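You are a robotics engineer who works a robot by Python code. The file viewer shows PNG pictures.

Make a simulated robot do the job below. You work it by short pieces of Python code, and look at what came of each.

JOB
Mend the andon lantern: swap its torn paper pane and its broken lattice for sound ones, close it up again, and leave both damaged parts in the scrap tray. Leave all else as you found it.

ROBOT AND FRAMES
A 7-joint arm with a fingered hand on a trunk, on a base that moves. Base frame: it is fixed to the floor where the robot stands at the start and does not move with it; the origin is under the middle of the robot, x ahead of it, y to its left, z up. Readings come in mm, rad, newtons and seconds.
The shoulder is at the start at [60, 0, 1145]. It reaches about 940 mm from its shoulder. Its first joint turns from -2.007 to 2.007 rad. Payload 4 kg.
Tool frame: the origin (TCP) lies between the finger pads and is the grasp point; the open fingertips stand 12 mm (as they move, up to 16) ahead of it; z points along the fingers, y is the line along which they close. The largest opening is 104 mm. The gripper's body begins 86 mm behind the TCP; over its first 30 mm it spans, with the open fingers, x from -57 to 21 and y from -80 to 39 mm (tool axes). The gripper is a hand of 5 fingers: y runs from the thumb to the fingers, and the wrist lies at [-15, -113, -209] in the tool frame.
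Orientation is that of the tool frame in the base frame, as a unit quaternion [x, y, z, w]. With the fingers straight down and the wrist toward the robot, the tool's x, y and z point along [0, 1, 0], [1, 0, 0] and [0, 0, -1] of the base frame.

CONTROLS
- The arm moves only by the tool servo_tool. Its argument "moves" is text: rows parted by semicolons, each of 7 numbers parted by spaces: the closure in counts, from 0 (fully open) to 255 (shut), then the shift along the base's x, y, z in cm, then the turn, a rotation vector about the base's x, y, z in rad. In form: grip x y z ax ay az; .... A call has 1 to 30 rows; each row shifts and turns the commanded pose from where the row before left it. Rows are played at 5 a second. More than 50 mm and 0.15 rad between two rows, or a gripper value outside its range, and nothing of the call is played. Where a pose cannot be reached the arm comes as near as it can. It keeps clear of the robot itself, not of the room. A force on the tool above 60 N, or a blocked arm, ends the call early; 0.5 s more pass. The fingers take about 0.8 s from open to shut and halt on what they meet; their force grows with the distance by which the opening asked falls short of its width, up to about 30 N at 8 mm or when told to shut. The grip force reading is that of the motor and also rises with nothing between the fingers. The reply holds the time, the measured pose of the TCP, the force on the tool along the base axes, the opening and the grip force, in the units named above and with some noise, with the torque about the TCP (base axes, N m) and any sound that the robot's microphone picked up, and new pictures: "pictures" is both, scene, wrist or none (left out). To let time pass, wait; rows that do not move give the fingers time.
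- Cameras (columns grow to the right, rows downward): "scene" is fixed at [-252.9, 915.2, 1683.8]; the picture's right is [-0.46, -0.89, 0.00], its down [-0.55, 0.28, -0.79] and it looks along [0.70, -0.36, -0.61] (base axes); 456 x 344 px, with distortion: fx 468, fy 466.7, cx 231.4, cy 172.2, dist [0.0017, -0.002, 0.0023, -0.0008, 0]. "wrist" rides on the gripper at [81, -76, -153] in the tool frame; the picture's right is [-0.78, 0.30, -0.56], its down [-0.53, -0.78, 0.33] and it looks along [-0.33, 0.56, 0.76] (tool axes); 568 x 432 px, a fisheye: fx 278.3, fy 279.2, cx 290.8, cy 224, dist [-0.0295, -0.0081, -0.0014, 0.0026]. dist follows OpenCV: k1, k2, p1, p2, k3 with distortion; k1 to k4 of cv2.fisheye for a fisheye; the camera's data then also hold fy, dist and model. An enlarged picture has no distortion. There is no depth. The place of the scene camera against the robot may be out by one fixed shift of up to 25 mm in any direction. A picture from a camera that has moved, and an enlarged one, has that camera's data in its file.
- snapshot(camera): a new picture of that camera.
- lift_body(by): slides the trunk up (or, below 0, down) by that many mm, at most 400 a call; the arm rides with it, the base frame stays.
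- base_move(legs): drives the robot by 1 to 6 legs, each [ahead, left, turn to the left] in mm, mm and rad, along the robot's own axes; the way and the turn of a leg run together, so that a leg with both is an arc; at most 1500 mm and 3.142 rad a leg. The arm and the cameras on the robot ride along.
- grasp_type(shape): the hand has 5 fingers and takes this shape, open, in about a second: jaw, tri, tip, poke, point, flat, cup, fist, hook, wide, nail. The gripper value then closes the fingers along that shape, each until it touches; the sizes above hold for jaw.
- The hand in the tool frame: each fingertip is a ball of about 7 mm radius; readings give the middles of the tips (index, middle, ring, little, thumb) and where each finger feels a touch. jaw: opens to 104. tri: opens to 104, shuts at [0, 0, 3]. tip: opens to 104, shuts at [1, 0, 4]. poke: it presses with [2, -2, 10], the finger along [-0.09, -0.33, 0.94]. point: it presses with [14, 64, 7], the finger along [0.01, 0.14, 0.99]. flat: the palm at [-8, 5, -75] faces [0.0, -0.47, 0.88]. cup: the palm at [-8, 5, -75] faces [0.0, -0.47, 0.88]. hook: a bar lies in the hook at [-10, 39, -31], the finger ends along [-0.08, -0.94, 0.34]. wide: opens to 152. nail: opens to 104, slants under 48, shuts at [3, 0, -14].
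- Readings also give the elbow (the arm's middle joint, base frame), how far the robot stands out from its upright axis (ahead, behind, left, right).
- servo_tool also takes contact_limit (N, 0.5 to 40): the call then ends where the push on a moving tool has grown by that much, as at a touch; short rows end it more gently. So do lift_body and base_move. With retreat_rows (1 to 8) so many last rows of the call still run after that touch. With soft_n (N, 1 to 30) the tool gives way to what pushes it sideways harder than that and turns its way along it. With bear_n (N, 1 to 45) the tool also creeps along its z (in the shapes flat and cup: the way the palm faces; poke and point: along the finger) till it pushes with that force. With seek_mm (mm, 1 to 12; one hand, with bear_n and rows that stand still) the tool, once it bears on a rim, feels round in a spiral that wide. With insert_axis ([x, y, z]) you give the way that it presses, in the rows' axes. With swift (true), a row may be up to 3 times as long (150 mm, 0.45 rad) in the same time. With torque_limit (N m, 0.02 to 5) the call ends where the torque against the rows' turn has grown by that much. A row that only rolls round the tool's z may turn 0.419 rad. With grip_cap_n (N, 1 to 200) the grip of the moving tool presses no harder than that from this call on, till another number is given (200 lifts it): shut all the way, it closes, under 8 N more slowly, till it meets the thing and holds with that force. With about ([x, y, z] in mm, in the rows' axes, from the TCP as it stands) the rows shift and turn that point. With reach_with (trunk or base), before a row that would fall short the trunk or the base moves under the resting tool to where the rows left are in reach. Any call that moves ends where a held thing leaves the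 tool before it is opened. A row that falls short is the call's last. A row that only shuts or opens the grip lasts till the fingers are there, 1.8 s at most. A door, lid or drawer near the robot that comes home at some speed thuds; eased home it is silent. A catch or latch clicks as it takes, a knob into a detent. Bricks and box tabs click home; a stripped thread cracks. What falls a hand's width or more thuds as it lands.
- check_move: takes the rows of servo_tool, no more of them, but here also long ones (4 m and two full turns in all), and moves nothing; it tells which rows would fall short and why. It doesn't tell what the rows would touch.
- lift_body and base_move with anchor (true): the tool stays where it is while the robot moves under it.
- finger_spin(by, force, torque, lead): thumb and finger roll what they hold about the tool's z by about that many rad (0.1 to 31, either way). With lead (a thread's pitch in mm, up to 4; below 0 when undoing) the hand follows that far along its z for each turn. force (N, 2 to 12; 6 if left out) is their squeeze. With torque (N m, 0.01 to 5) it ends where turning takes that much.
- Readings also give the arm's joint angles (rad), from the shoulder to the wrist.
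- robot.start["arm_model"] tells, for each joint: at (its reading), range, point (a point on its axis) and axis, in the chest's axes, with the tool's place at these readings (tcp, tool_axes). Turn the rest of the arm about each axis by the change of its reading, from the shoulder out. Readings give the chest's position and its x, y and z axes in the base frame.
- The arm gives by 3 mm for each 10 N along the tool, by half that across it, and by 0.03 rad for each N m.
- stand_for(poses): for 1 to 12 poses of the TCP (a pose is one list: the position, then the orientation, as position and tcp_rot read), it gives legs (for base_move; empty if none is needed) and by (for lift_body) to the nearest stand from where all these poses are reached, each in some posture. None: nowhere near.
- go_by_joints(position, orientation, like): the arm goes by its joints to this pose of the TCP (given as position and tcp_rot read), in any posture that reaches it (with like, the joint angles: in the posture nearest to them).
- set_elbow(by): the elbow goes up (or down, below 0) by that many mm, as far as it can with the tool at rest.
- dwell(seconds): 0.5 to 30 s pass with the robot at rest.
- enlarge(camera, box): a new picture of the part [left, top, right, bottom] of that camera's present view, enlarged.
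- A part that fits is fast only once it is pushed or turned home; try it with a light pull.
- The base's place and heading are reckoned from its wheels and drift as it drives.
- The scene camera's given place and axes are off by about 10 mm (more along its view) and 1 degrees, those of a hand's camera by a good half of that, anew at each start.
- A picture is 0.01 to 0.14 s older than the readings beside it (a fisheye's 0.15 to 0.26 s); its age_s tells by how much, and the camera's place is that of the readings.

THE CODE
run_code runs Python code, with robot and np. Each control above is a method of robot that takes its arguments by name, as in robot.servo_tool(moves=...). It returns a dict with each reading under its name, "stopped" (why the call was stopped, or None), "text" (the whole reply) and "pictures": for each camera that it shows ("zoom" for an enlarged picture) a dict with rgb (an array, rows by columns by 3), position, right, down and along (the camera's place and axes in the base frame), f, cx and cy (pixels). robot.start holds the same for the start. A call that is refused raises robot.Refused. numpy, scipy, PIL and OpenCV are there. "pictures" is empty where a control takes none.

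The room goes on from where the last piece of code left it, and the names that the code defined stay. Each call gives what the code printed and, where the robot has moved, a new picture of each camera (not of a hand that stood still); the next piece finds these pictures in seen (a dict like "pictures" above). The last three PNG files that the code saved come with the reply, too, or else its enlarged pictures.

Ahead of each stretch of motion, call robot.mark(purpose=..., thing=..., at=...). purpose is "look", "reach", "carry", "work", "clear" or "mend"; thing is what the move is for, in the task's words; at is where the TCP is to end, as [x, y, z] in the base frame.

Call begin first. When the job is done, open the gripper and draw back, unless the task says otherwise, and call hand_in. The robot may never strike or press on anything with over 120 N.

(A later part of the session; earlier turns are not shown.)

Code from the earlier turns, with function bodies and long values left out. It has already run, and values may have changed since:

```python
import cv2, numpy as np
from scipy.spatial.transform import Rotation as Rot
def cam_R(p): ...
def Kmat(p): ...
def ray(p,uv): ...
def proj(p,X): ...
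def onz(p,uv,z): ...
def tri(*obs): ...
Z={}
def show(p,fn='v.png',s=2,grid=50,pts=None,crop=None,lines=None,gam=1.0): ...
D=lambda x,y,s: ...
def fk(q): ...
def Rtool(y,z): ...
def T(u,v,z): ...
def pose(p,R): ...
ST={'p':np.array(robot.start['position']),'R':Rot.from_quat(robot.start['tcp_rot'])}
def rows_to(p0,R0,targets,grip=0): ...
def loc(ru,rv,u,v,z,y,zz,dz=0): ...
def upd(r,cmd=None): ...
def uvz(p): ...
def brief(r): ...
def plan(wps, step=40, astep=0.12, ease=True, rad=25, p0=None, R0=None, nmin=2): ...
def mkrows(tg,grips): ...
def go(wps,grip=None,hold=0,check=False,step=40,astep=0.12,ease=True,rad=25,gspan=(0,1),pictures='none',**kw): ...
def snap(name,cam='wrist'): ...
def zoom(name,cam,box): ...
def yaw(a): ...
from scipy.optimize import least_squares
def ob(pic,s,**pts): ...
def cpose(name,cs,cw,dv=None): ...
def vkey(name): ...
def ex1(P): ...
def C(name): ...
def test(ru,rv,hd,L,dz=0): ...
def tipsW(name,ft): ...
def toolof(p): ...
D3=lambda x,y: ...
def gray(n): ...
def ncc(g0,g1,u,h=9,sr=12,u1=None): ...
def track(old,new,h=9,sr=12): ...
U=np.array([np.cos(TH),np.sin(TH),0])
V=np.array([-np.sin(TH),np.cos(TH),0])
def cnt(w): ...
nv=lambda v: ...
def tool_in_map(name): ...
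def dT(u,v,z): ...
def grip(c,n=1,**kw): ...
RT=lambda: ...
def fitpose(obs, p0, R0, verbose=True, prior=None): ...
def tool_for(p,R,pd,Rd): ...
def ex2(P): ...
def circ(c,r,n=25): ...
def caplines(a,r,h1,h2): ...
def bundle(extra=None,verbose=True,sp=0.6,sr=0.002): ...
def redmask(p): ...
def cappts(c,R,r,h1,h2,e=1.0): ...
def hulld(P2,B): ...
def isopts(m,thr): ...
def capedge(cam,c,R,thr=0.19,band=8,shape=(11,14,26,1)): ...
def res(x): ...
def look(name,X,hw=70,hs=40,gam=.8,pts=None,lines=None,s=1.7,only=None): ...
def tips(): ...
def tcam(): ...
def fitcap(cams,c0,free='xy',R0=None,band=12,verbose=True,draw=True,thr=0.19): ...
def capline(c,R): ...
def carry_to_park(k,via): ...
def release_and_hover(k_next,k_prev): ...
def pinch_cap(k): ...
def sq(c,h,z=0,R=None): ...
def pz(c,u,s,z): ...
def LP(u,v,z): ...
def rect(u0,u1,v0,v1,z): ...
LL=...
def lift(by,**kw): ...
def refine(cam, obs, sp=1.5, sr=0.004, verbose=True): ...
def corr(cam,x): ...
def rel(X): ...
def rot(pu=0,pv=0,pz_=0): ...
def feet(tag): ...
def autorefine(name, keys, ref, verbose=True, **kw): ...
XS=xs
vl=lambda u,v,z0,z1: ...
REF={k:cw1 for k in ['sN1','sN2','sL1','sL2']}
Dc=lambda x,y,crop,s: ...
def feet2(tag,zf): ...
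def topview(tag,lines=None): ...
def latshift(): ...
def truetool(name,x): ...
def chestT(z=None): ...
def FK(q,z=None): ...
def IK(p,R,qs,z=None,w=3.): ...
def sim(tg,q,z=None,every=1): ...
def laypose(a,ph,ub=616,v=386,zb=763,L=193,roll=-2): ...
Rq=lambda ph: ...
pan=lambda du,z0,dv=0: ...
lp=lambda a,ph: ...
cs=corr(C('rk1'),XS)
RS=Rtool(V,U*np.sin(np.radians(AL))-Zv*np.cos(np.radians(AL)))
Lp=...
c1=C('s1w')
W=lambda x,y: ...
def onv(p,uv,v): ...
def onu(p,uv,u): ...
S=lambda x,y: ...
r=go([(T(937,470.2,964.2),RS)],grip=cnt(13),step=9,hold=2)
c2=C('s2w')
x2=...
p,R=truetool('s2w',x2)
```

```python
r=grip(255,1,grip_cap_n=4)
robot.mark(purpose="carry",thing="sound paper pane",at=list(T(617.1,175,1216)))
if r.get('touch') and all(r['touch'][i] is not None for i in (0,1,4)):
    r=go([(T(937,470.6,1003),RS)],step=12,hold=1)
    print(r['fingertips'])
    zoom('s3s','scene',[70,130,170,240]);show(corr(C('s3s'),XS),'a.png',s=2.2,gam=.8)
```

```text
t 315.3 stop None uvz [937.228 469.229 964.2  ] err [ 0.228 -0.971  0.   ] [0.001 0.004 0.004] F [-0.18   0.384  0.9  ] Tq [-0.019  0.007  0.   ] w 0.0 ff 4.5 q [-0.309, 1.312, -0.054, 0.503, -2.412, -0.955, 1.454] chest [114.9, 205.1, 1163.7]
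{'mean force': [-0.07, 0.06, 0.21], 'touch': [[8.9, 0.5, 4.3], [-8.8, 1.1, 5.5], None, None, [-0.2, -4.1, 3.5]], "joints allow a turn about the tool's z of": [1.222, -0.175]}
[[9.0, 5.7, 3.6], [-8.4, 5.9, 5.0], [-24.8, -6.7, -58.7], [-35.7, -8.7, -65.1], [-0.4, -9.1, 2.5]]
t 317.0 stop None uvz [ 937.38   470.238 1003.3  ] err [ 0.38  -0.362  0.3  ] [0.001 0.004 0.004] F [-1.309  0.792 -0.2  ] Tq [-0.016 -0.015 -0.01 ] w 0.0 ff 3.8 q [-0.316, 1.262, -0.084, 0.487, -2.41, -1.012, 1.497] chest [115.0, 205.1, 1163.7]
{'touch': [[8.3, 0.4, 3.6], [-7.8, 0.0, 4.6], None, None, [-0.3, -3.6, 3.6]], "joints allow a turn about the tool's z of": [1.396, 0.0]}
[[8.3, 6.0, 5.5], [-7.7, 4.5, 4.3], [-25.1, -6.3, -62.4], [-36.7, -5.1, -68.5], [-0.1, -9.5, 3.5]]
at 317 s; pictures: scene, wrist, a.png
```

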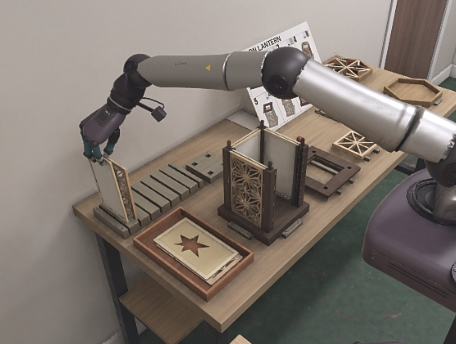

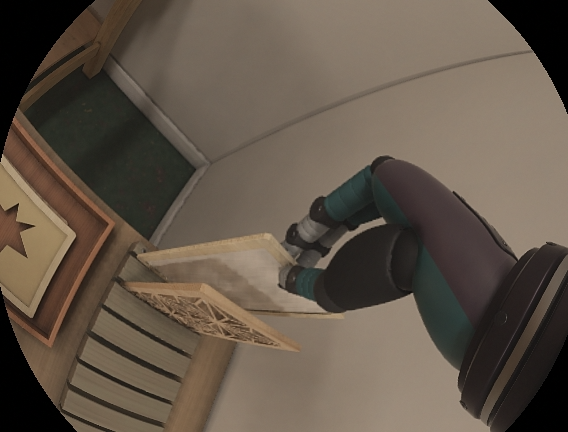

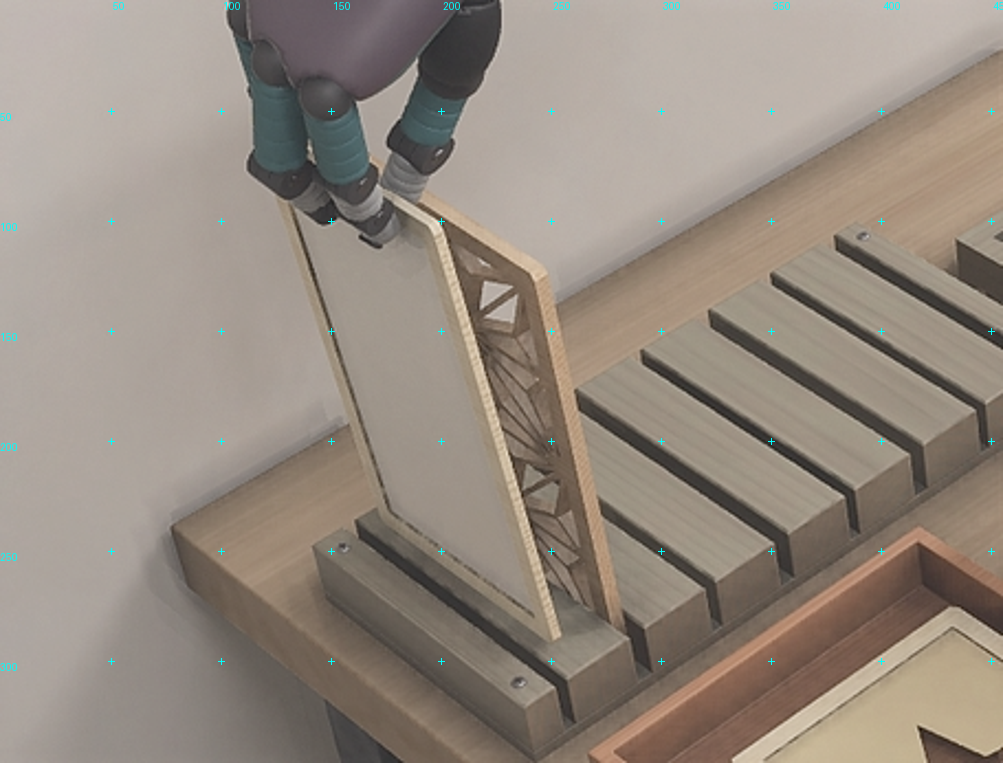

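```python
RI=rot(0,0,-90)*RS
wp=[(T(840,468,1130),RS),(T(775,425,1205),rot(0,0,-15)*RS),(T(670,270,1232),rot(0,0,-68)*RS),(T(619,175,1232),RI),(T(619,175,1219),RI)]
q=sim(plan(wp,step=40),np.array(ST['r']['joint angles']),None,every=2)
c=go(wp,check=True,step=38,astep=0.11,rad=40)
if 'every row is in reach' in c['text']:
    r=go(wp,step=38,astep=0.11,rad=40,hold=3)
    print(r['fingertips'],uvz(r['elbow']))
    snap('i0');show(Z['i0'],'c.png',s=1.8,gam=.7)
    zoom('i1s','scene',[225,45,335,180]);show(corr(C('i1s'),XS),'a.png',s=2.4,gam=.65,lines=LL+[pan(-65.6,1020)])
```

```text
[ 929.  470. 1014.] e 0.0 dq 0.05 [-0.33  1.22 -0.09  0.54 -2.41 -1.    1.5 ] wr [ 878.  357. 1218.] el [ 549.  259. 1283.]
[ 888.  469. 1068.] e 0.0 dq 0.14 [-0.36  0.99 -0.08  0.82 -2.41 -0.95  1.47] wr [ 837.  356. 1271.] el [ 513.  255. 1354.]
[ 840.  465. 1130.] e 0.0 dq 0.10 [-0.39  0.78 -0.09  1.02 -2.42 -0.95  1.5 ] wr [ 789.  352. 1334.] el [ 465.  246. 1413.]
[ 792.  436. 1185.] e 0.0 dq 0.12 [-0.47  0.53 -0.18  1.27 -2.47 -0.85  1.69] wr [ 721.  335. 1389.] el [ 395.  232. 1466.]
[ 758.  399. 1209.] e 0.0 dq 0.13 [-0.57  0.35 -0.28  1.46 -2.59 -0.74  1.93] wr [ 666.  316. 1413.] el [ 339.  217. 1492.]
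[ 731.  359. 1216.] e 0.0 dq 0.18 [-0.7   0.22 -0.4   1.61 -2.8  -0.65  2.26] wr [ 622.  300. 1420.] el [ 297.  201. 1505.]
[ 704.  320. 1223.] e 0.1 dq 0.45 [-1.41  0.2  -1.19  1.72 -2.84 -0.64  2.49] wr [ 584.  287. 1427.] el [ 249.  221. 1506.]
[ 677.  280. 1230.] e 0.0 dq 0.21 [-1.84  0.32 -1.72  1.81 -2.82 -0.68  2.65] wr [ 553.  277. 1434.] el [ 209.  257. 1496.]
[ 646.  226. 1232.] e 0.0 dq 0.11 [-1.93  0.48 -1.98  1.9  -2.75 -0.75  2.71] wr [ 525.  252. 1436.] el [ 181.  301. 1475.]
[ 620.  177. 1231.] e 0.0 dq 0.04 [-1.92  0.57 -2.11  1.96 -2.74 -0.8   2.77] wr [ 506.  227. 1434.] el [ 172.  329. 1458.]
[ 619.  175. 1219.] e 0.0 dq 0.03 [-1.92  0.57 -2.09  1.99 -2.73 -0.76  2.77] wr [ 506.  225. 1423.] el [ 173.  329. 1458.]
22 rows: every row is in reach
t 323.9 stop None uvz [ 616.645  175.674 1218.   ] err [-2.355  0.674 -1.   ] [0.006 0.003 0.004] F [-0.016 -0.632 -0.4  ] Tq [-0.009  0.003  0.   ] w 0.0 ff 3.9 q [-1.595, 0.932, -2.136, 2.004, -2.18, -1.035, 2.334] chest [113.6, 205.6, 1163.5]
{'mean force': [0.02, -0.01, -0.35], 'touch': [[9.1, -1.5, 4.2], [-7.5, 1.2, 5.7], None, None, [0.7, -3.2, 3.9]], "joints allow a turn about the tool's z of": [0.698, -2.618]}
[[9.2, 4.6, 5.6], [-8.6, 6.4, 5.4], [-25.1, -6.3, -62.4], [-36.7, -5.1, -68.5], [-0.5, -8.7, 2.8]] [ 226.946  434.654 1371.6  ]
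at 324 s; pictures: scene, wrist, c.png, a.png
```

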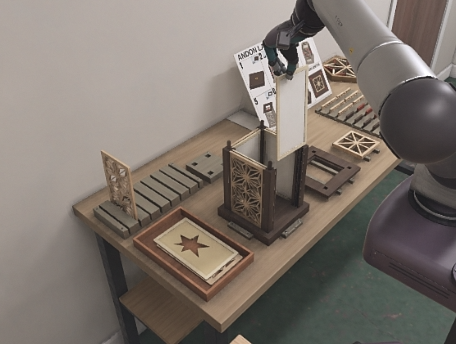

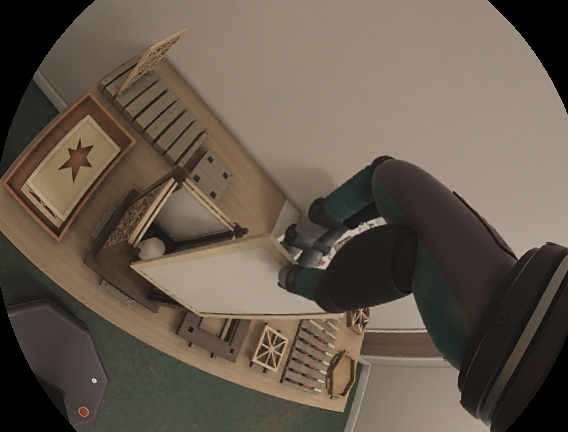

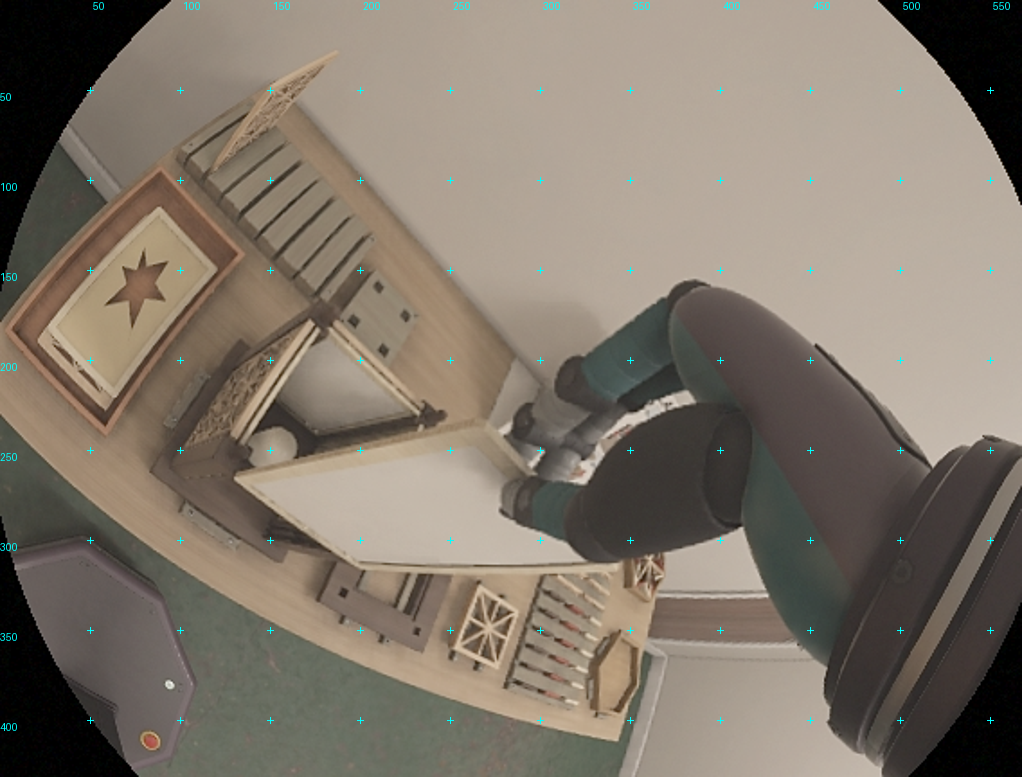

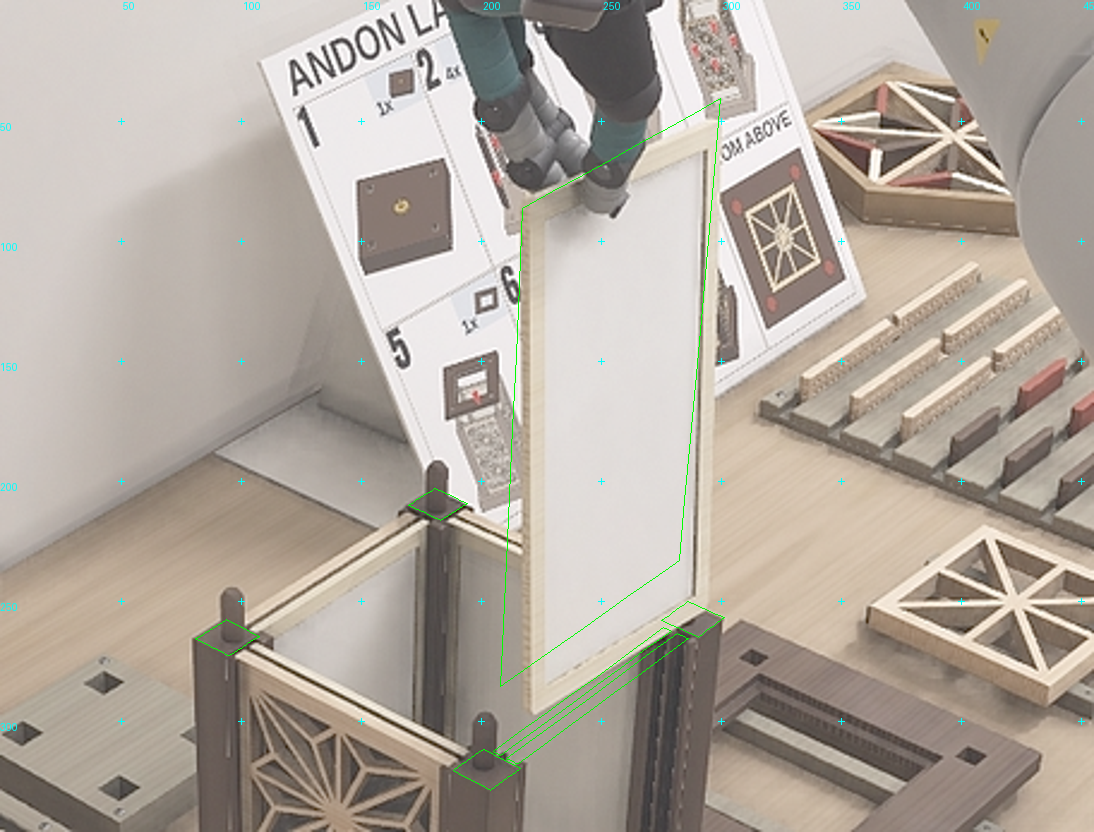

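```python
zoom('i1w','wrist',[90,190,230,330]);cw,xw=autorefine('i1w',['sN1','sN2','sL1','sL2'],REF);show(cw,'b.png',s=2,gam=.7,lines=LL)
zoom('i1x','wrist',[230,205,360,335]);show(corr(C('i1x'),xw),'c.png',s=2,gam=.7)
zoom('i1t','scene',[255,125,320,175]);show(corr(C('i1t'),XS),'a.png',s=2.4,gam=.75,lines=LL)
```

```text
refine [-0.085 -0.111 -0.083] [-0.001  0.     0.002] [-0.  -0.   0.1 -0.  -0.1 -0.  -0.   0.1]
at 324 s; pictures: b.png, c.png, a.png
```

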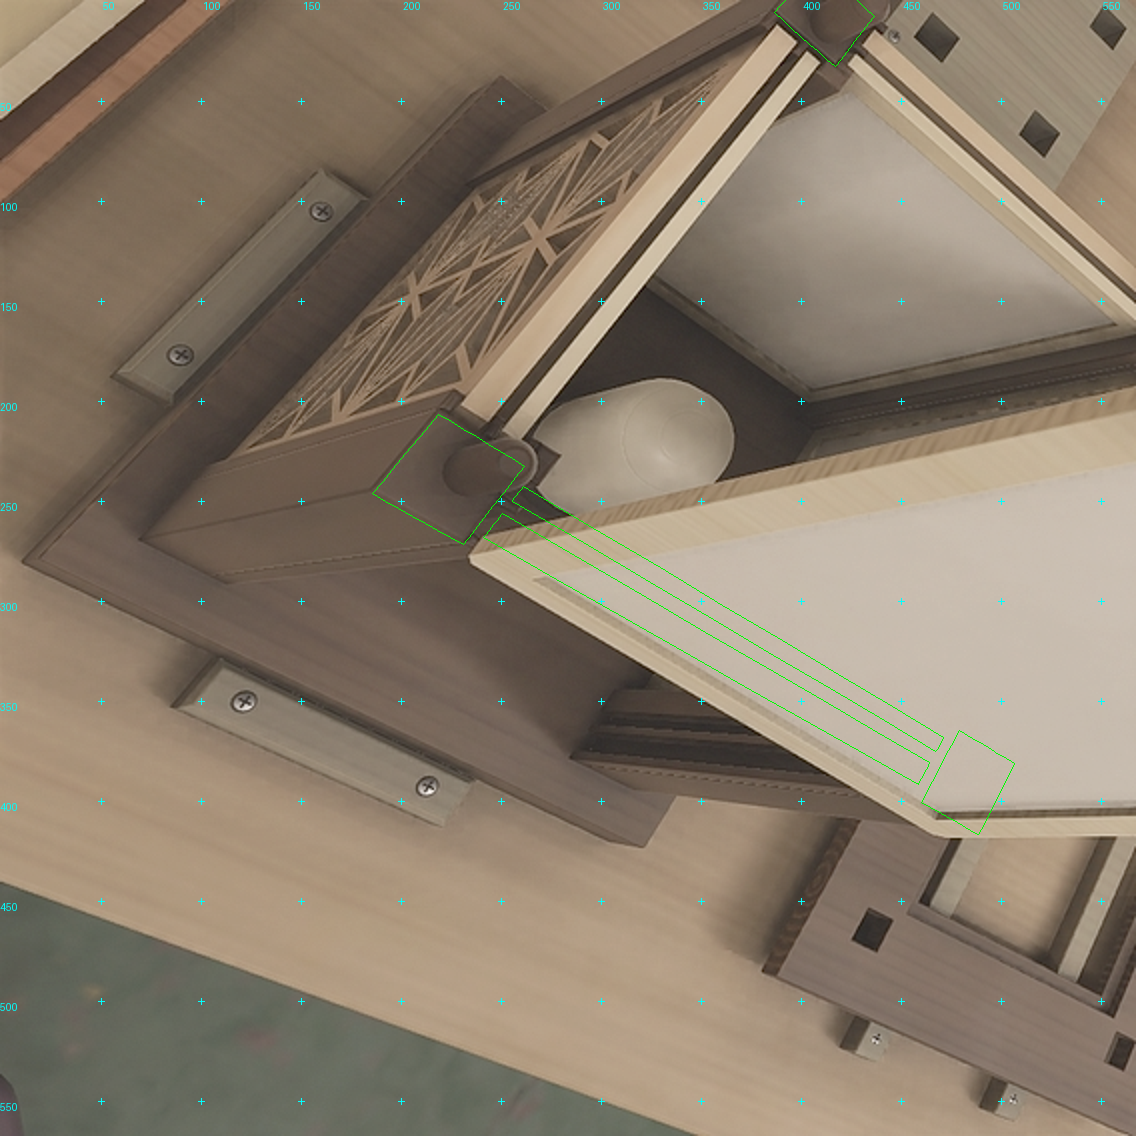

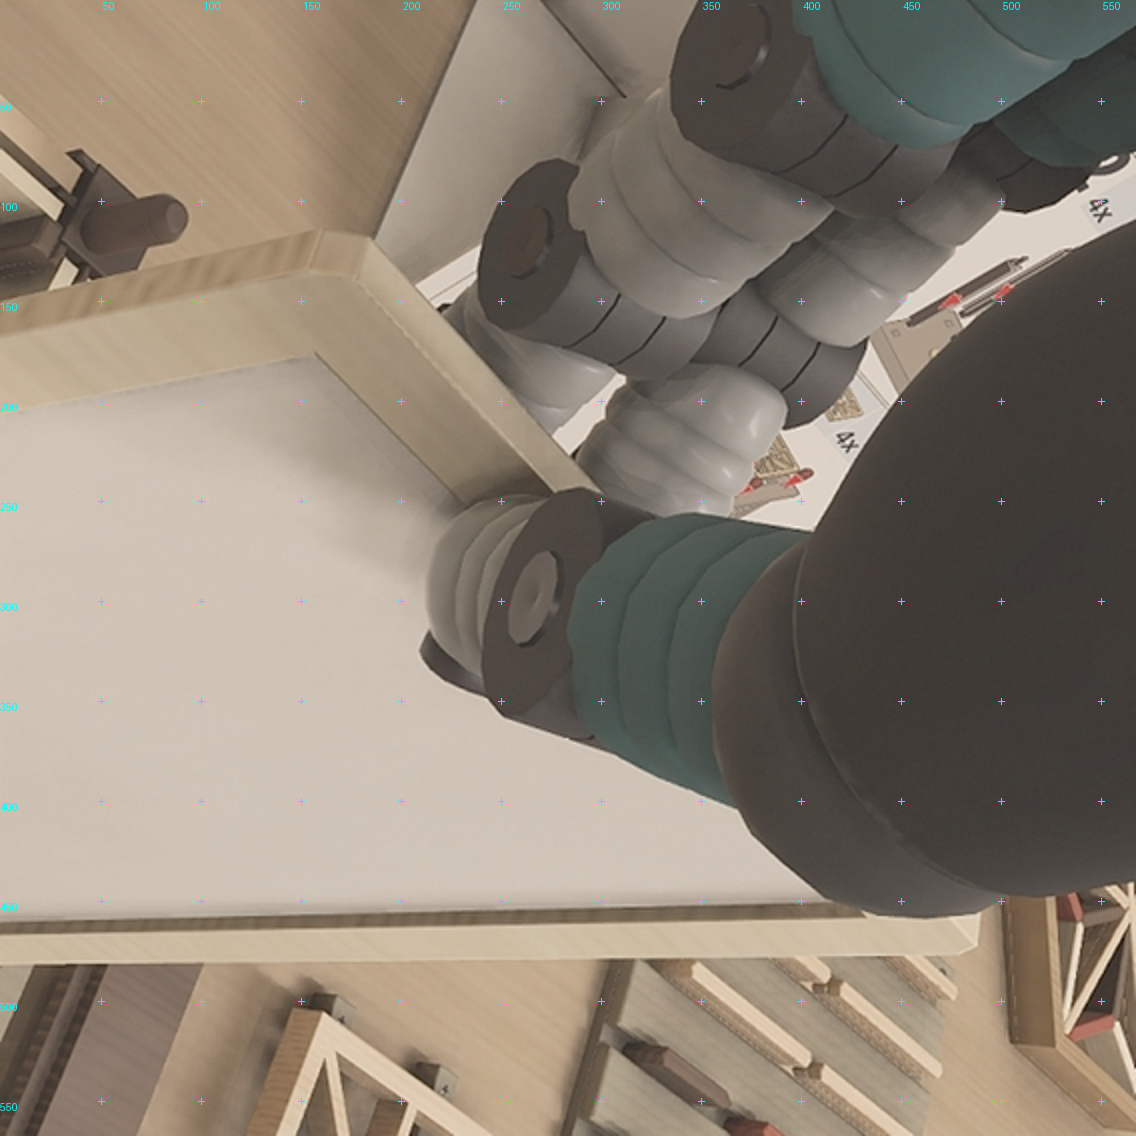

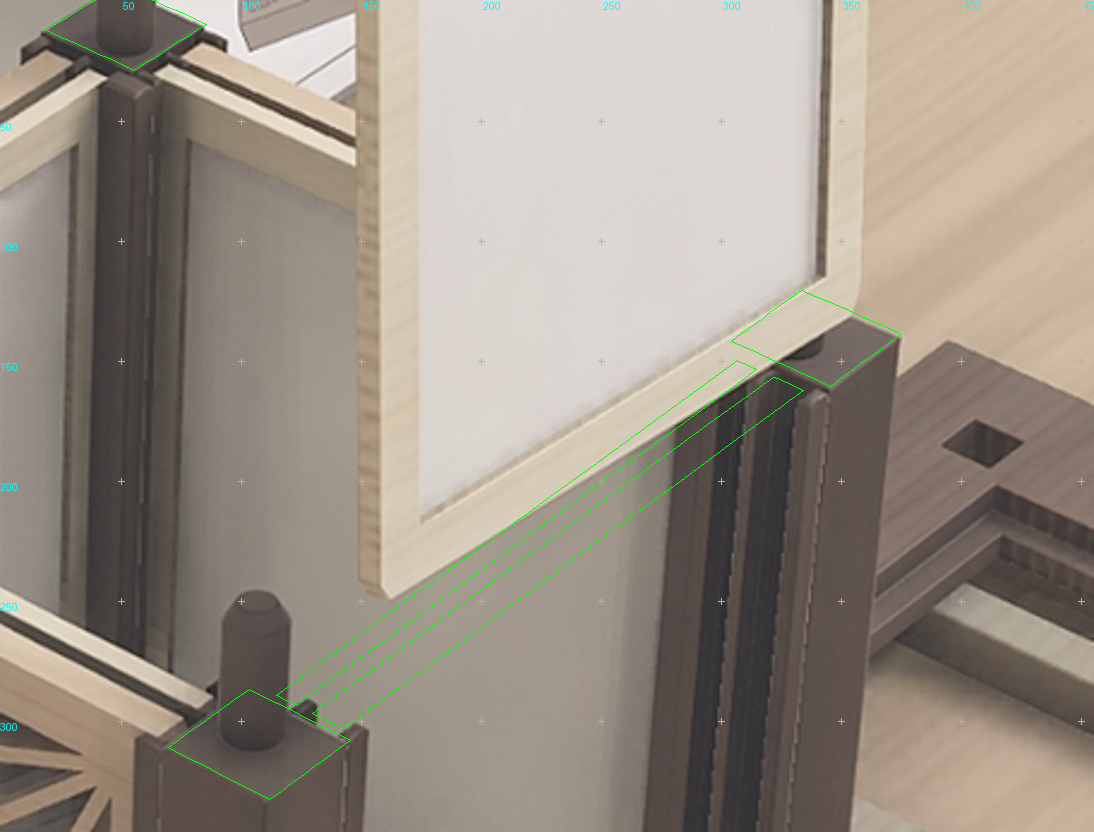

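```python
from scipy.ndimage import map_coordinates, gaussian_filter
def pmodel(t):
    h=t/2;b=58.2
    return [((-h,-b,8),(-h,-b,192)),((-h,-b+5,0),(-h,b-5,0)),((h,b,8),(h,b,192)),((h,b-5,200),(h,-b+5,200))]
def plines(p,R,t=4):
    h=t/2;b=58.2
    L=[[(-h,b,200),(-h,-b,200),(-h,-b,0),(-h,b,0),(-h,b,200)],[(h,b,0),(h,b,200),(h,-b,200)]]
    return [[p+R.apply(m) for m in l] for l in L]
def edgefit(cams,p,R,t=4,sr=4,iters=2,zmin=None,verbose=True,prior=(20,20,20,.1,.1,.1)):
    G=[gaussian_filter(c['rgb'].astype(float),(0.7,0.7,0)) for c in cams]
    for it in range(iters):
        obs=[]
        for ci,c in enumerate(cams):
            H,Wd=c['rgb'].shape[:2]
            for a,b in pmodel(t):
                a=np.array(a,float);b=np.array(b,float);d=(b-a)/np.linalg.norm(b-a)
                for s in np.linspace(0,1,24):
                    m=a+s*(b-a);X=p+R.apply(m)
                    if zmin is not None and X[2]<zmin: continue
                    if (X-np.array(c['position']))@np.array(c['along'])<20: continue
                    u0=np.array(proj(c,X));u1=np.array(proj(c,p+R.apply(m+d)));tg=(u1-u0)/np.linalg.norm(u1-u0);n=np.array([-tg[1],tg[0]])
                    if not(8<u0[0]<Wd-8 and 8<u0[1]<H-8): continue
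                    ks=np.arange(-sr,sr+.01,.25);P=u0+ks[:,None,None]*n+np.arange(-2,3)[None,:,None]*tg
                    pr=np.stack([map_coordinates(G[ci][...,k],[P[...,1],P[...,0]],order=1).mean(1) for k in range(3)],1)
                    g=np.linalg.norm(np.gradient(pr,axis=0),axis=1)*4;j=np.argmax(g)
                    if g[j]>9 and 1<j<len(ks)-2: obs.append((ci,m,u0+ks[j]*n,n))
        def res(x):
            Rn=Rot.from_rotvec(x[3:])*R;o=[]
            for ci,c in enumerate(cams):
                ob_=[q for q in obs if q[0]==ci]
                if not ob_: continue
                u=np.array(proj(c,p+x[:3]+Rn.apply(np.array([q[1] for q in ob_])))).reshape(-1,2)
                o.append(((u-np.array([q[2] for q in ob_]))*np.array([q[3] for q in ob_])).sum(1))
            return np.r_[np.concatenate(o),x/np.array(prior)]
        s=least_squares(res,np.zeros(6),loss='cauchy',f_scale=.5,x_scale=[1,1,1,.01,.01,.01]);p=p+s.x[:3];R=Rot.from_rotvec(s.x[3:])*R;sr=max(2,sr/2)
    if verbose: print('edgefit bottom',rel(p),'top',rel(p+R.apply([0,0,200])),'rot',np.degrees((RT().inv()*R).as_rotvec()),'n',len(obs),'med',np.median(np.abs(s.fun[:-6])).round(2))
    return p,R
cS=corr(C('i1s'),XS);cT=corr(C('i1t'),XS);cX=corr(C('i1x'),xw)
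BL,BR,TL,TRr=[(-2,58.2,0),(-2,-58.2,0),(-2,58.2,200),(-2,-58.2,200)]
obs=[(cT,BL,D(381,604,2.4)),(cw,BL,D(464,556,2)),(cT,BR,D(857,313,2.4)),(cw,BR,D(940,838,2)),(cX,TL,D(342,266,2)),(cS,TL,D(531,205,2.4)),(cX,TRr,D(985,953,2)),(cS,TRr,D(718,119,2.4))]
pp,Rp=fitpose(obs,LP(-75,0,1018),RT());print(rel(pp))
pp,Rp=edgefit([cS,cT,cw,cX],pp,Rp)
show(cT,'a.png',s=2.4,gam=.75,lines=plines(pp,Rp));show(cw,'b.png',s=2,gam=.7,lines=plines(pp,Rp));show(cX,'c.png',s=2,gam=.7,lines=plines(pp,Rp))
pt,Rt=truetool('i1w',xw);print(rel(pt),[ (Rp.inv().apply(pt+Rt.apply(t)-pp)).round(1) for t in ST['r']['fingertips']])
```

```text
pos [ 594.607  160.651 1016.839] rot deg (uvz) [ 3.196  6.143 -0.498] sd [0.348 0.416 0.696 0.109 0.162 0.193] res [ -1.   -3.1  -0.1   0.9   3.8 -11.   -1.8  -1.2   0.1   0.3  -1.5   0.6  -1.7  -0.4   3.2  -1.8]
[ -84.493    7.351 1016.839]
edgefit bottom [ -84.962    7.938 1017.99 ] top [ -63.9     -2.656 1216.596] rot [ 3.012  6.063 -0.568] n 146 med 0.38
[ -62.127   21.414 1217.483] [array([  6.9,  30.8, 191.8]), array([  8.2,  14.2, 198.5]), array([-11.8,  22.9, 266. ]), array([-11.5,  14.2, 275.9]), array([ -6.9,  22.5, 196.5])]
at 324 s; pictures: a.png, b.png, c.png
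```

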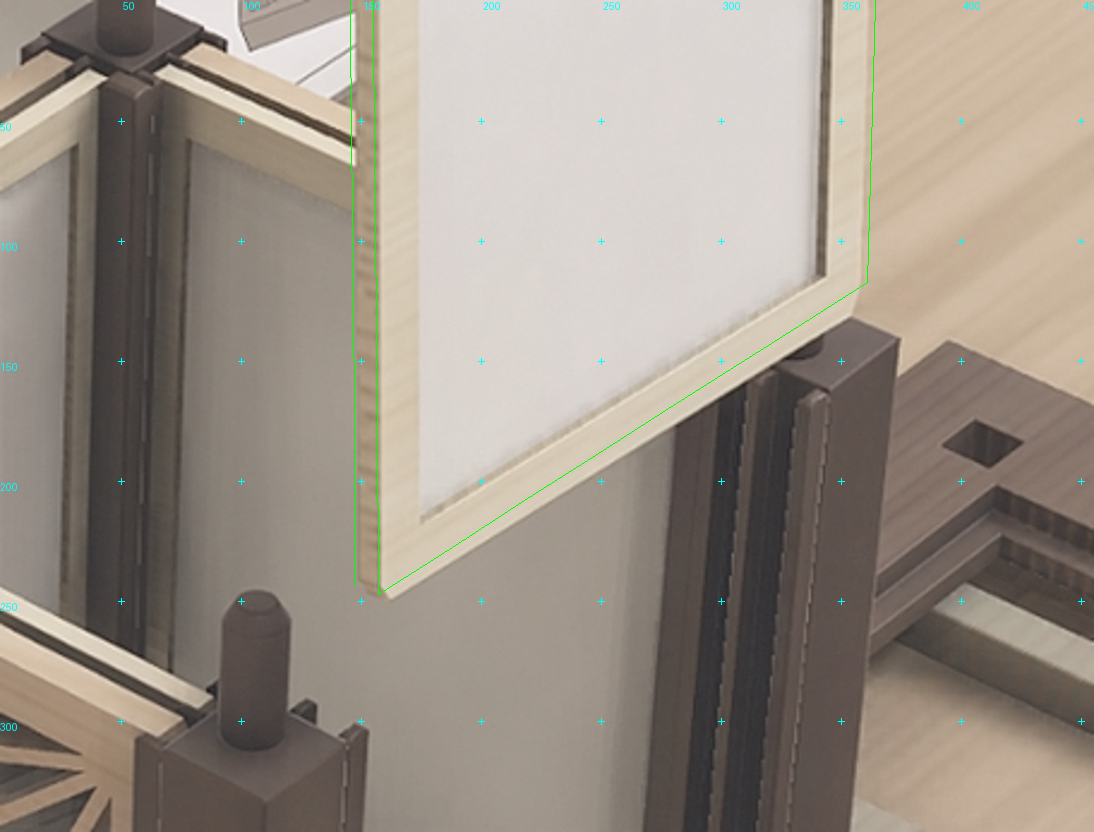

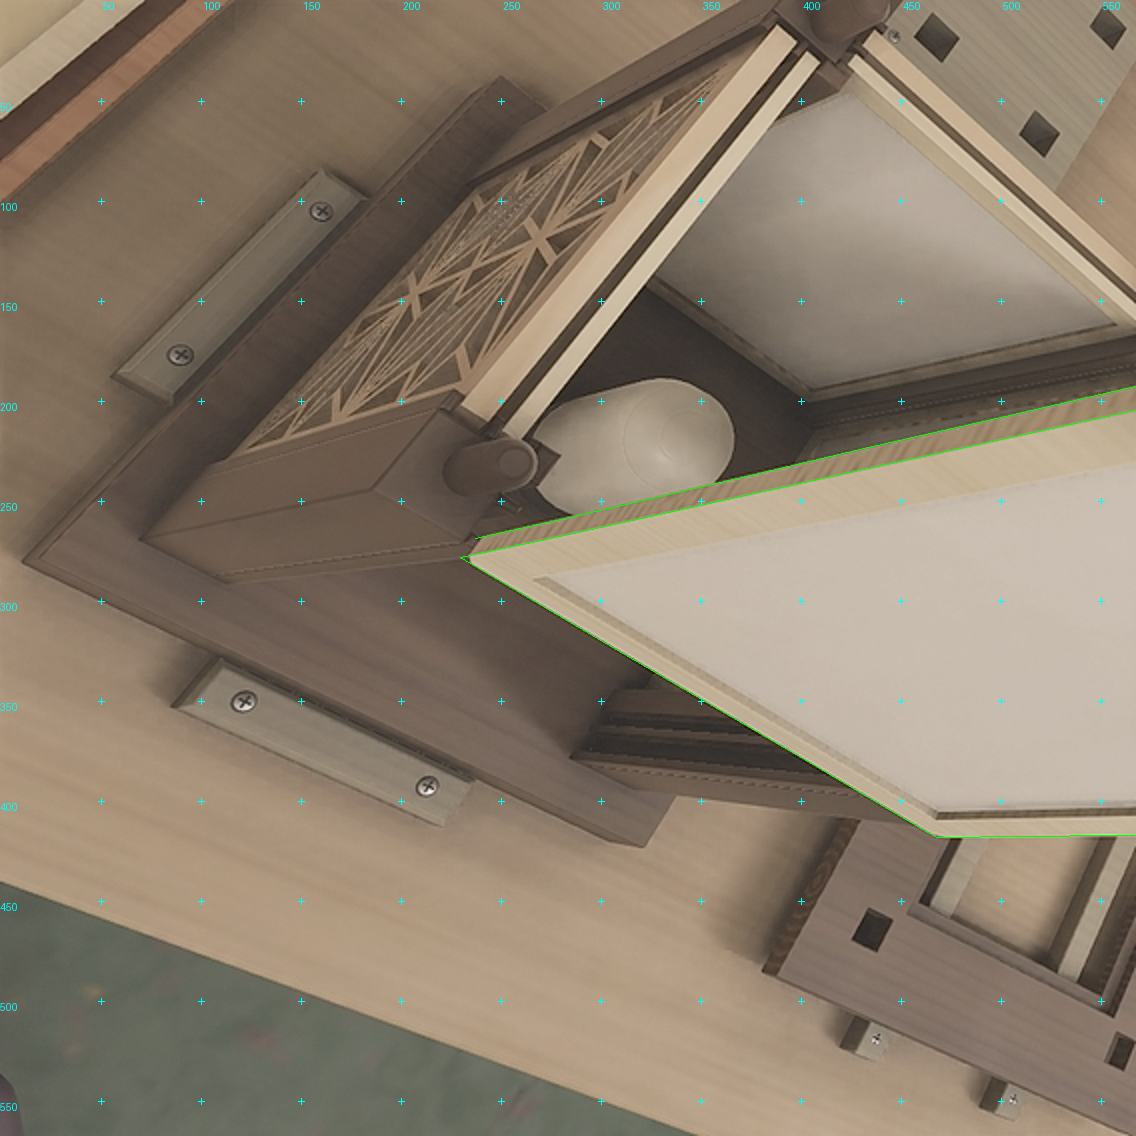

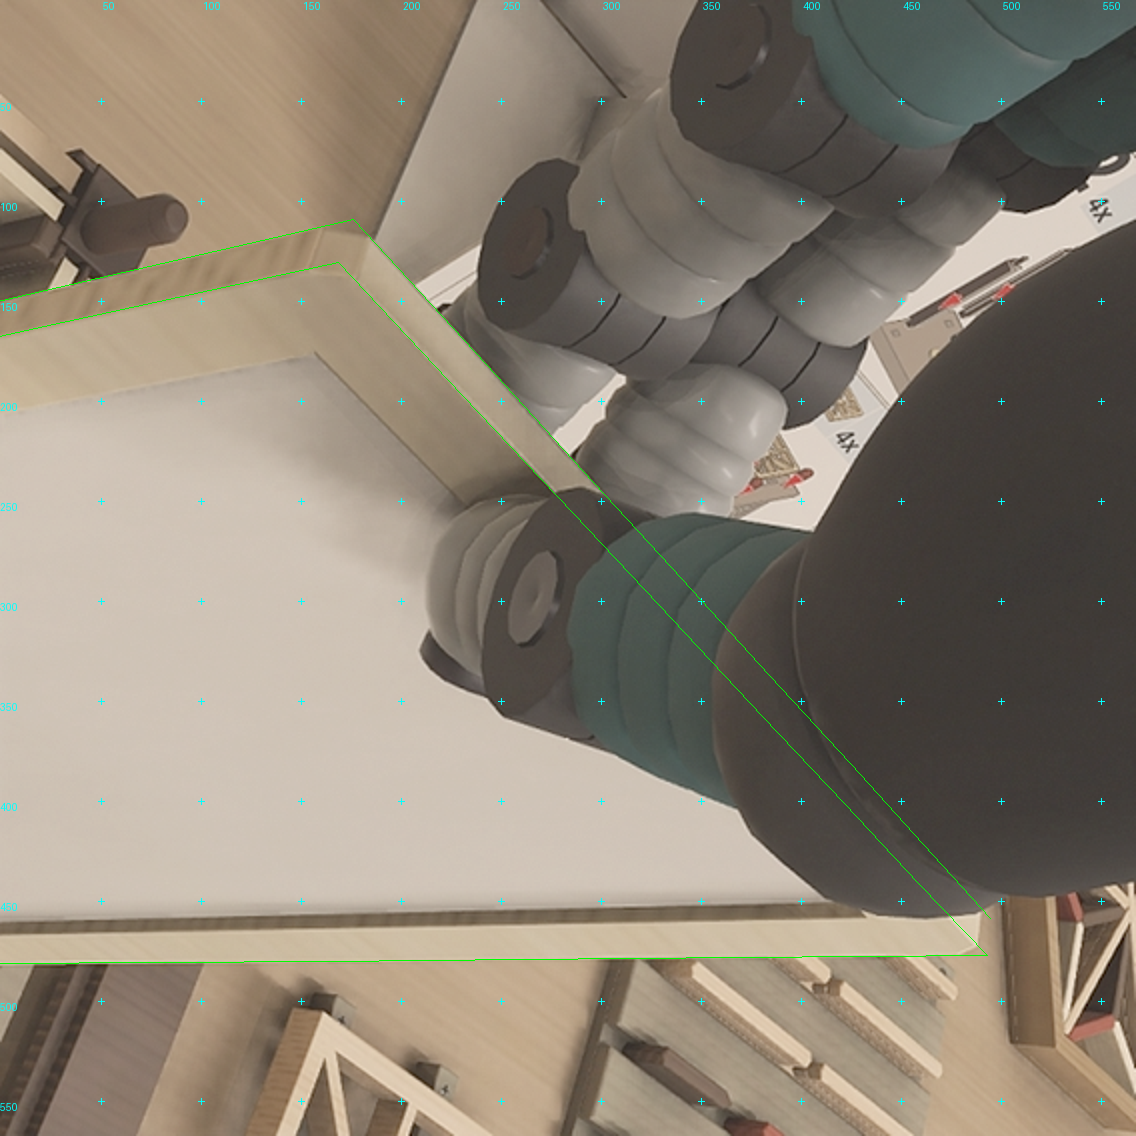

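```python
Xs={}
for i,nm in enumerate(['BL','BR','TL','TR']):
    a,b=obs[2*i],obs[2*i+1];X,e=tri((a[0],a[2]),(b[0],b[2]));Xs[nm]=X;print(nm,rel(X),e)
for a,b in [('BL','BR'),('TL','TR'),('BL','TL'),('BR','TR'),('BL','TR'),('BR','TL')]: print(a,b,np.linalg.norm(Xs[a]-Xs[b]).round(1))
show(cS,'a.png',s=2.4,gam=.75,lines=plines(pp,Rp))
print(cS['position'],cT['position'],cw['position'],cX['position'])
```

```text
BL [ -85.533   64.999 1018.637] [0.4, 0.4]
BR [ -84.93   -55.24  1006.271] [1.5, 1.5]
TL [ -66.255   55.437 1220.533] [0.6, 0.6]
TR [ -68.16   -54.732 1215.308] [1.5, 1.5]
BL BR 120.9
TL TR 110.3
BL TL 203.0
BR TR 209.7
BL TR 230.9
BR TL 241.9
[-244.738  899.912 1661.653] [-244.738  899.912 1661.653] [ 402.55   458.258 1330.989] [ 402.55   458.258 1330.989]
at 324 s; pictures: a.png
```

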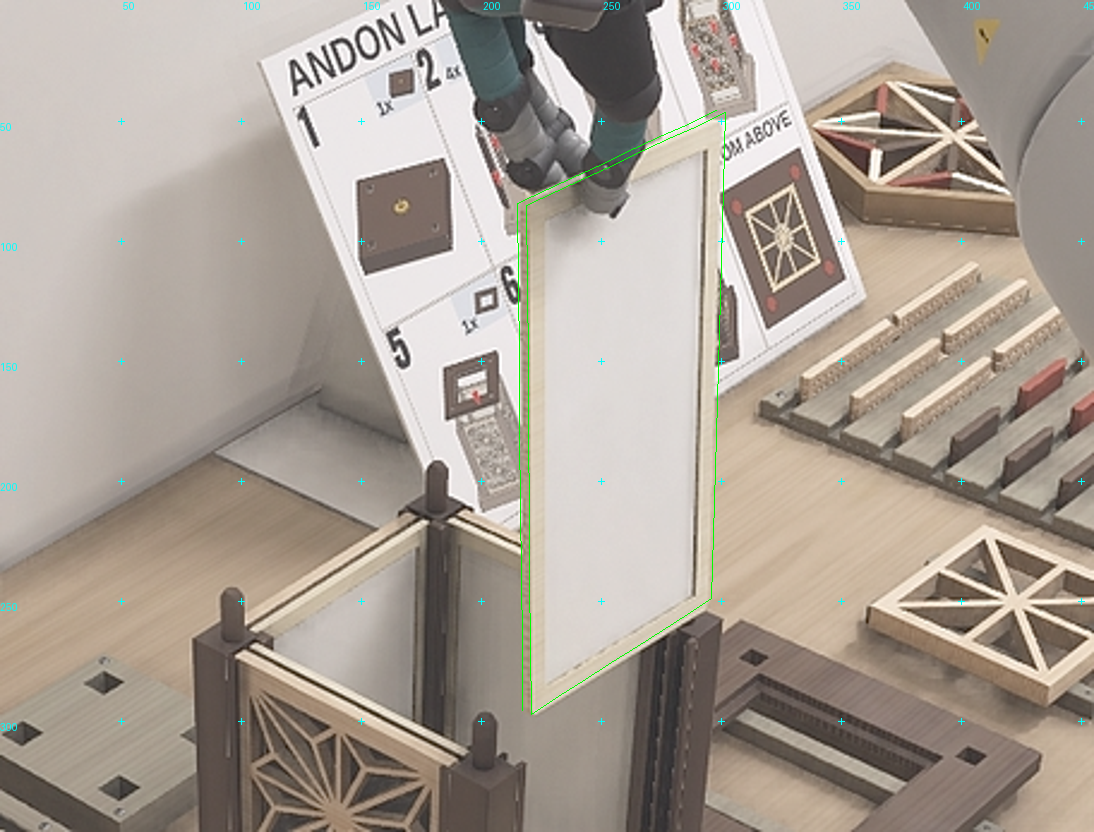

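```python
zoom('i2s','scene',[255,60,325,172]);cS2=corr(C('i2s'),XS)
zoom('i2w','wrist',[120,200,350,340]);cW2=corr(C('i2w'),xw)
print(Z['i2s'].get('age_s'),Z['i2w'].get('age_s'),Z['i2s']['rgb'].shape,Z['i2w']['rgb'].shape)
ps,Rs=fitpose([o for o in obs if o[0] is cS or o[0] is cT],pp,Rp);print(rel(ps))
ps,Rs=edgefit([cS,cT],ps,Rs)
pw,Rw=fitpose([o for o in obs if o[0] is cw or o[0] is cX],pp,Rp);print(rel(pw))
pw,Rw=edgefit([cw,cX],pw,Rw)
show(cS2,'a.png',s=3,gam=.9,lines=plines(pw,Rw));show(cW2,'b.png',s=2,gam=.7,lines=plines(pw,Rw))
print(XS)
```

```text
0.07 0.242 (347, 456, 3) (568, 568, 3)
pos [ 595.631  159.65  1012.778] rot deg (uvz) [4.995 7.451 0.429] sd [3.09  2.273 2.616 0.242 0.407 0.316] res [ 0.3  0.2 -0.3 -0.3 -1.  -0.7  1.   0.9]
[ -83.469    6.35  1012.778]
edgefit bottom [ -85.667    9.155 1015.383] top [ -60.358   -7.641 1213.063] rot [4.848 7.267 0.28 ] n 116 med 0.22
pos [ 594.63   160.578 1017.308] rot deg (uvz) [ 3.074  6.069 -0.505] sd [0.375 0.484 0.353 0.111 0.135 0.144] res [ 0.4  1.  -0.9 -1.1 -0.  -0.2  0.1  0.2]
[ -84.47     7.278 1017.308]
edgefit bottom [ -84.936    7.942 1017.921] top [ -63.85    -2.742 1216.52 ] rot [ 3.036  6.071 -0.61 ] n 79 med 0.18
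[-0.076 -0.251 -0.262 -0.     0.     0.   ]
at 324 s; pictures: a.png, b.png
```

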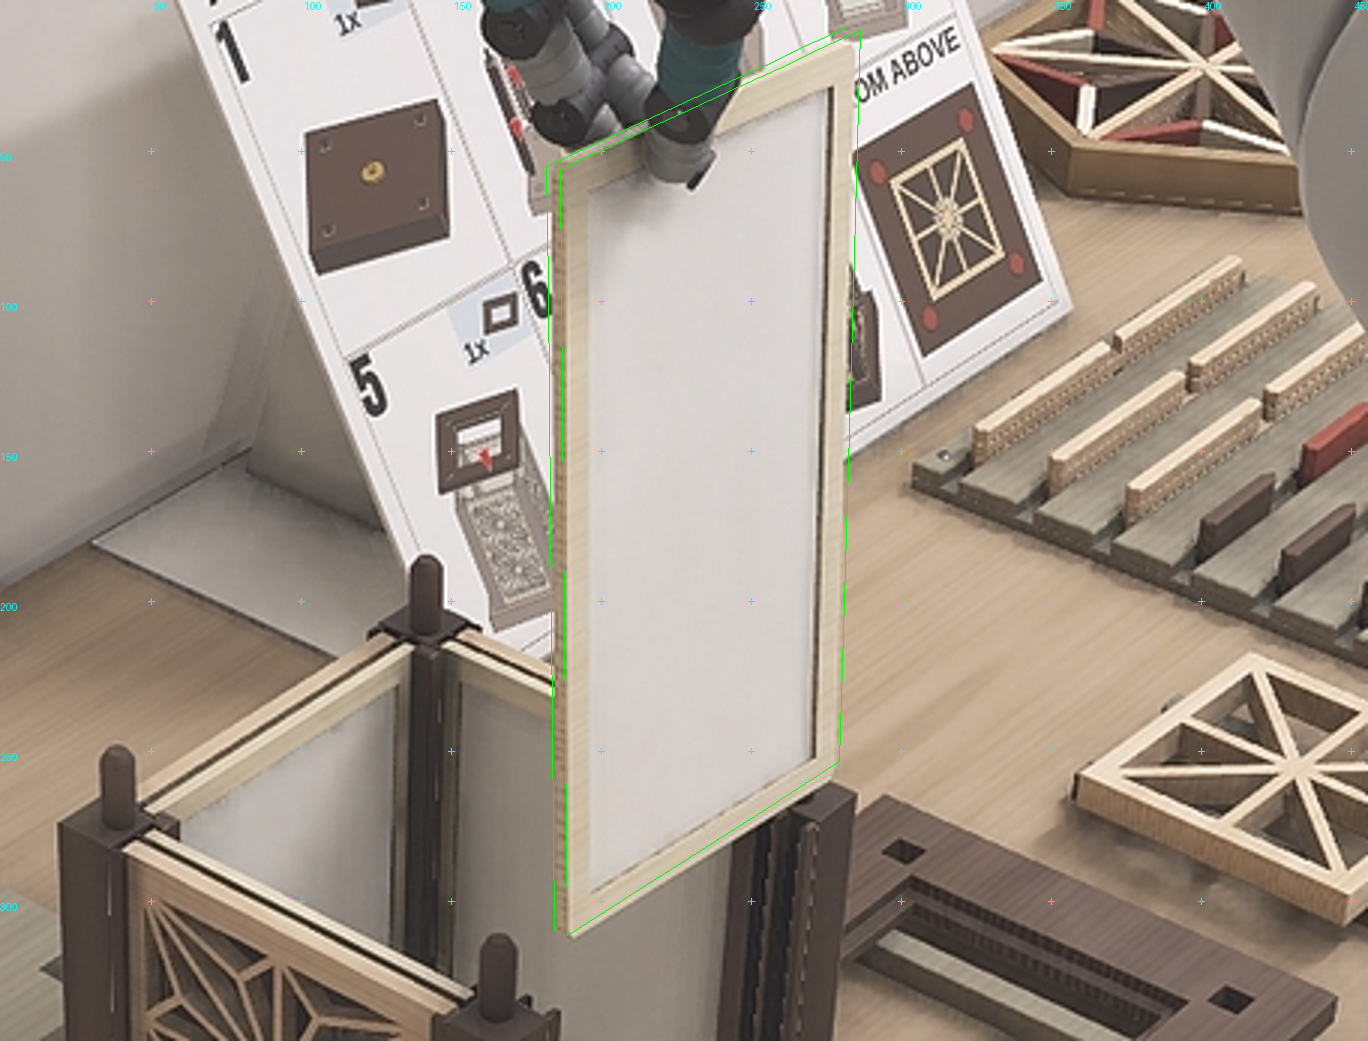

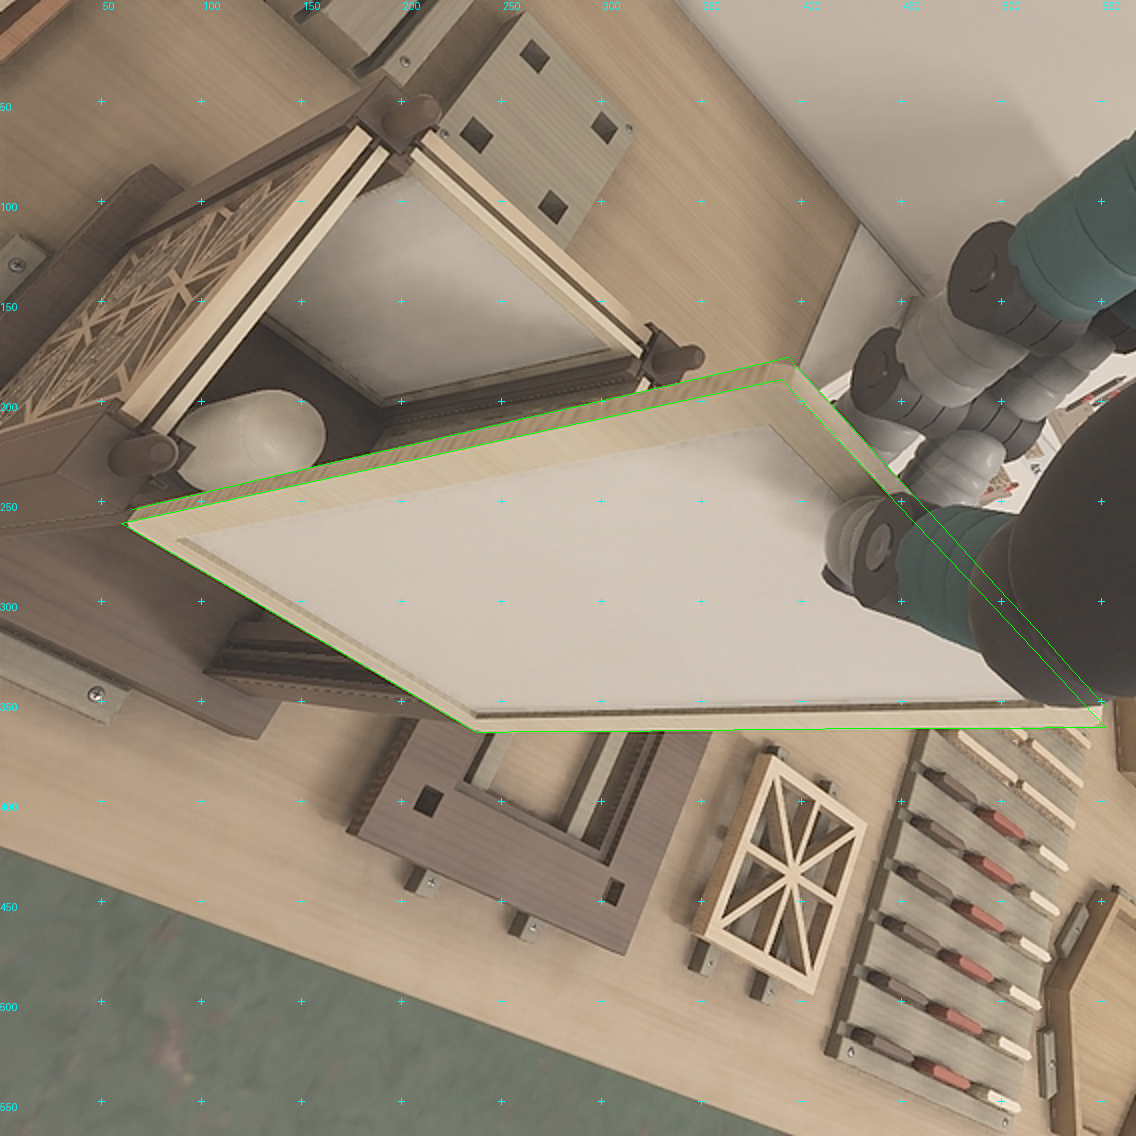

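```python
def resf(x):
    R=Rot.from_rotvec(x[3:6])*pp_R;sc=np.array([1,x[6]/116.4,x[7]/200])
    return np.concatenate([proj(c,pp+x[:3]+R.apply(np.array(m)*sc))-np.array(u) for c,m,u in obs])
pp_R=Rp
s=least_squares(resf,np.r_[np.zeros(6),116.4,200]);print(s.x,np.round(s.fun,1))
r=robot.dwell(seconds=0.6);upd(r,(ST['cp'],ST['cR']));brief(r);print(r['fingertips'])
zoom('i3s','scene',[255,60,325,172]);cS3=corr(C('i3s'),XS)
zoom('i3w','wrist',[120,200,350,340]);cW3=corr(C('i3w'),xw)
ps3,Rs3=edgefit([cS3],ps,Rs);pw3,Rw3=edgefit([cW3],pw,Rw,sr=6,iters=3)
show(cS3,'a.png',s=3,gam=.9,lines=plines(pw3,Rw3));show(cW3,'b.png',s=2,gam=.7,lines=plines(pw3,Rw3))
```

```text
[  1.621  -0.917  -4.496  -0.     -0.003  -0.002 115.832 203.177] [-1.6  3.2  0.8  0.8  2.6 -5.1 -3.9 -2.6  0.7  0.5 -1.6  0.7 -1.  -0.7  3.1 -2. ]
t 324.5 stop None uvz [ 617.909  175.643 1216.9  ] err [-1.091  0.643 -2.1  ] [0.002 0.002 0.006] F [-0.188  0.068 -0.2  ] Tq [-0.013 -0.006 -0.01 ] w 0.0 ff 3.7 q [-1.593, 0.932, -2.133, 2.004, -2.176, -1.031, 2.334] chest [113.7, 205.6, 1163.5]
{'mean force': [-0.15, 0.24, -0.43], 'touch': [[9.3, 0.1, 3.8], [-7.8, 1.3, 6.2], None, None, [1.2, -2.8, 4.0]]}
[[9.2, 4.6, 5.6], [-8.6, 6.4, 5.4], [-25.1, -6.3, -62.4], [-36.7, -5.1, -68.5], [-0.5, -8.7, 2.8]]
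edgefit bottom [ -84.016    9.318 1014.298] top [ -59.618   -7.815 1212.064] rot [4.944 7.004 0.28 ] n 78 med 0.11
edgefit bottom [ -87.391   13.061 1018.549] top [ -63.352   -3.151 1216.436] rot [4.694 6.889 0.54 ] n 79 med 0.06
at 325 s; pictures: scene, wrist, a.png, b.png
```

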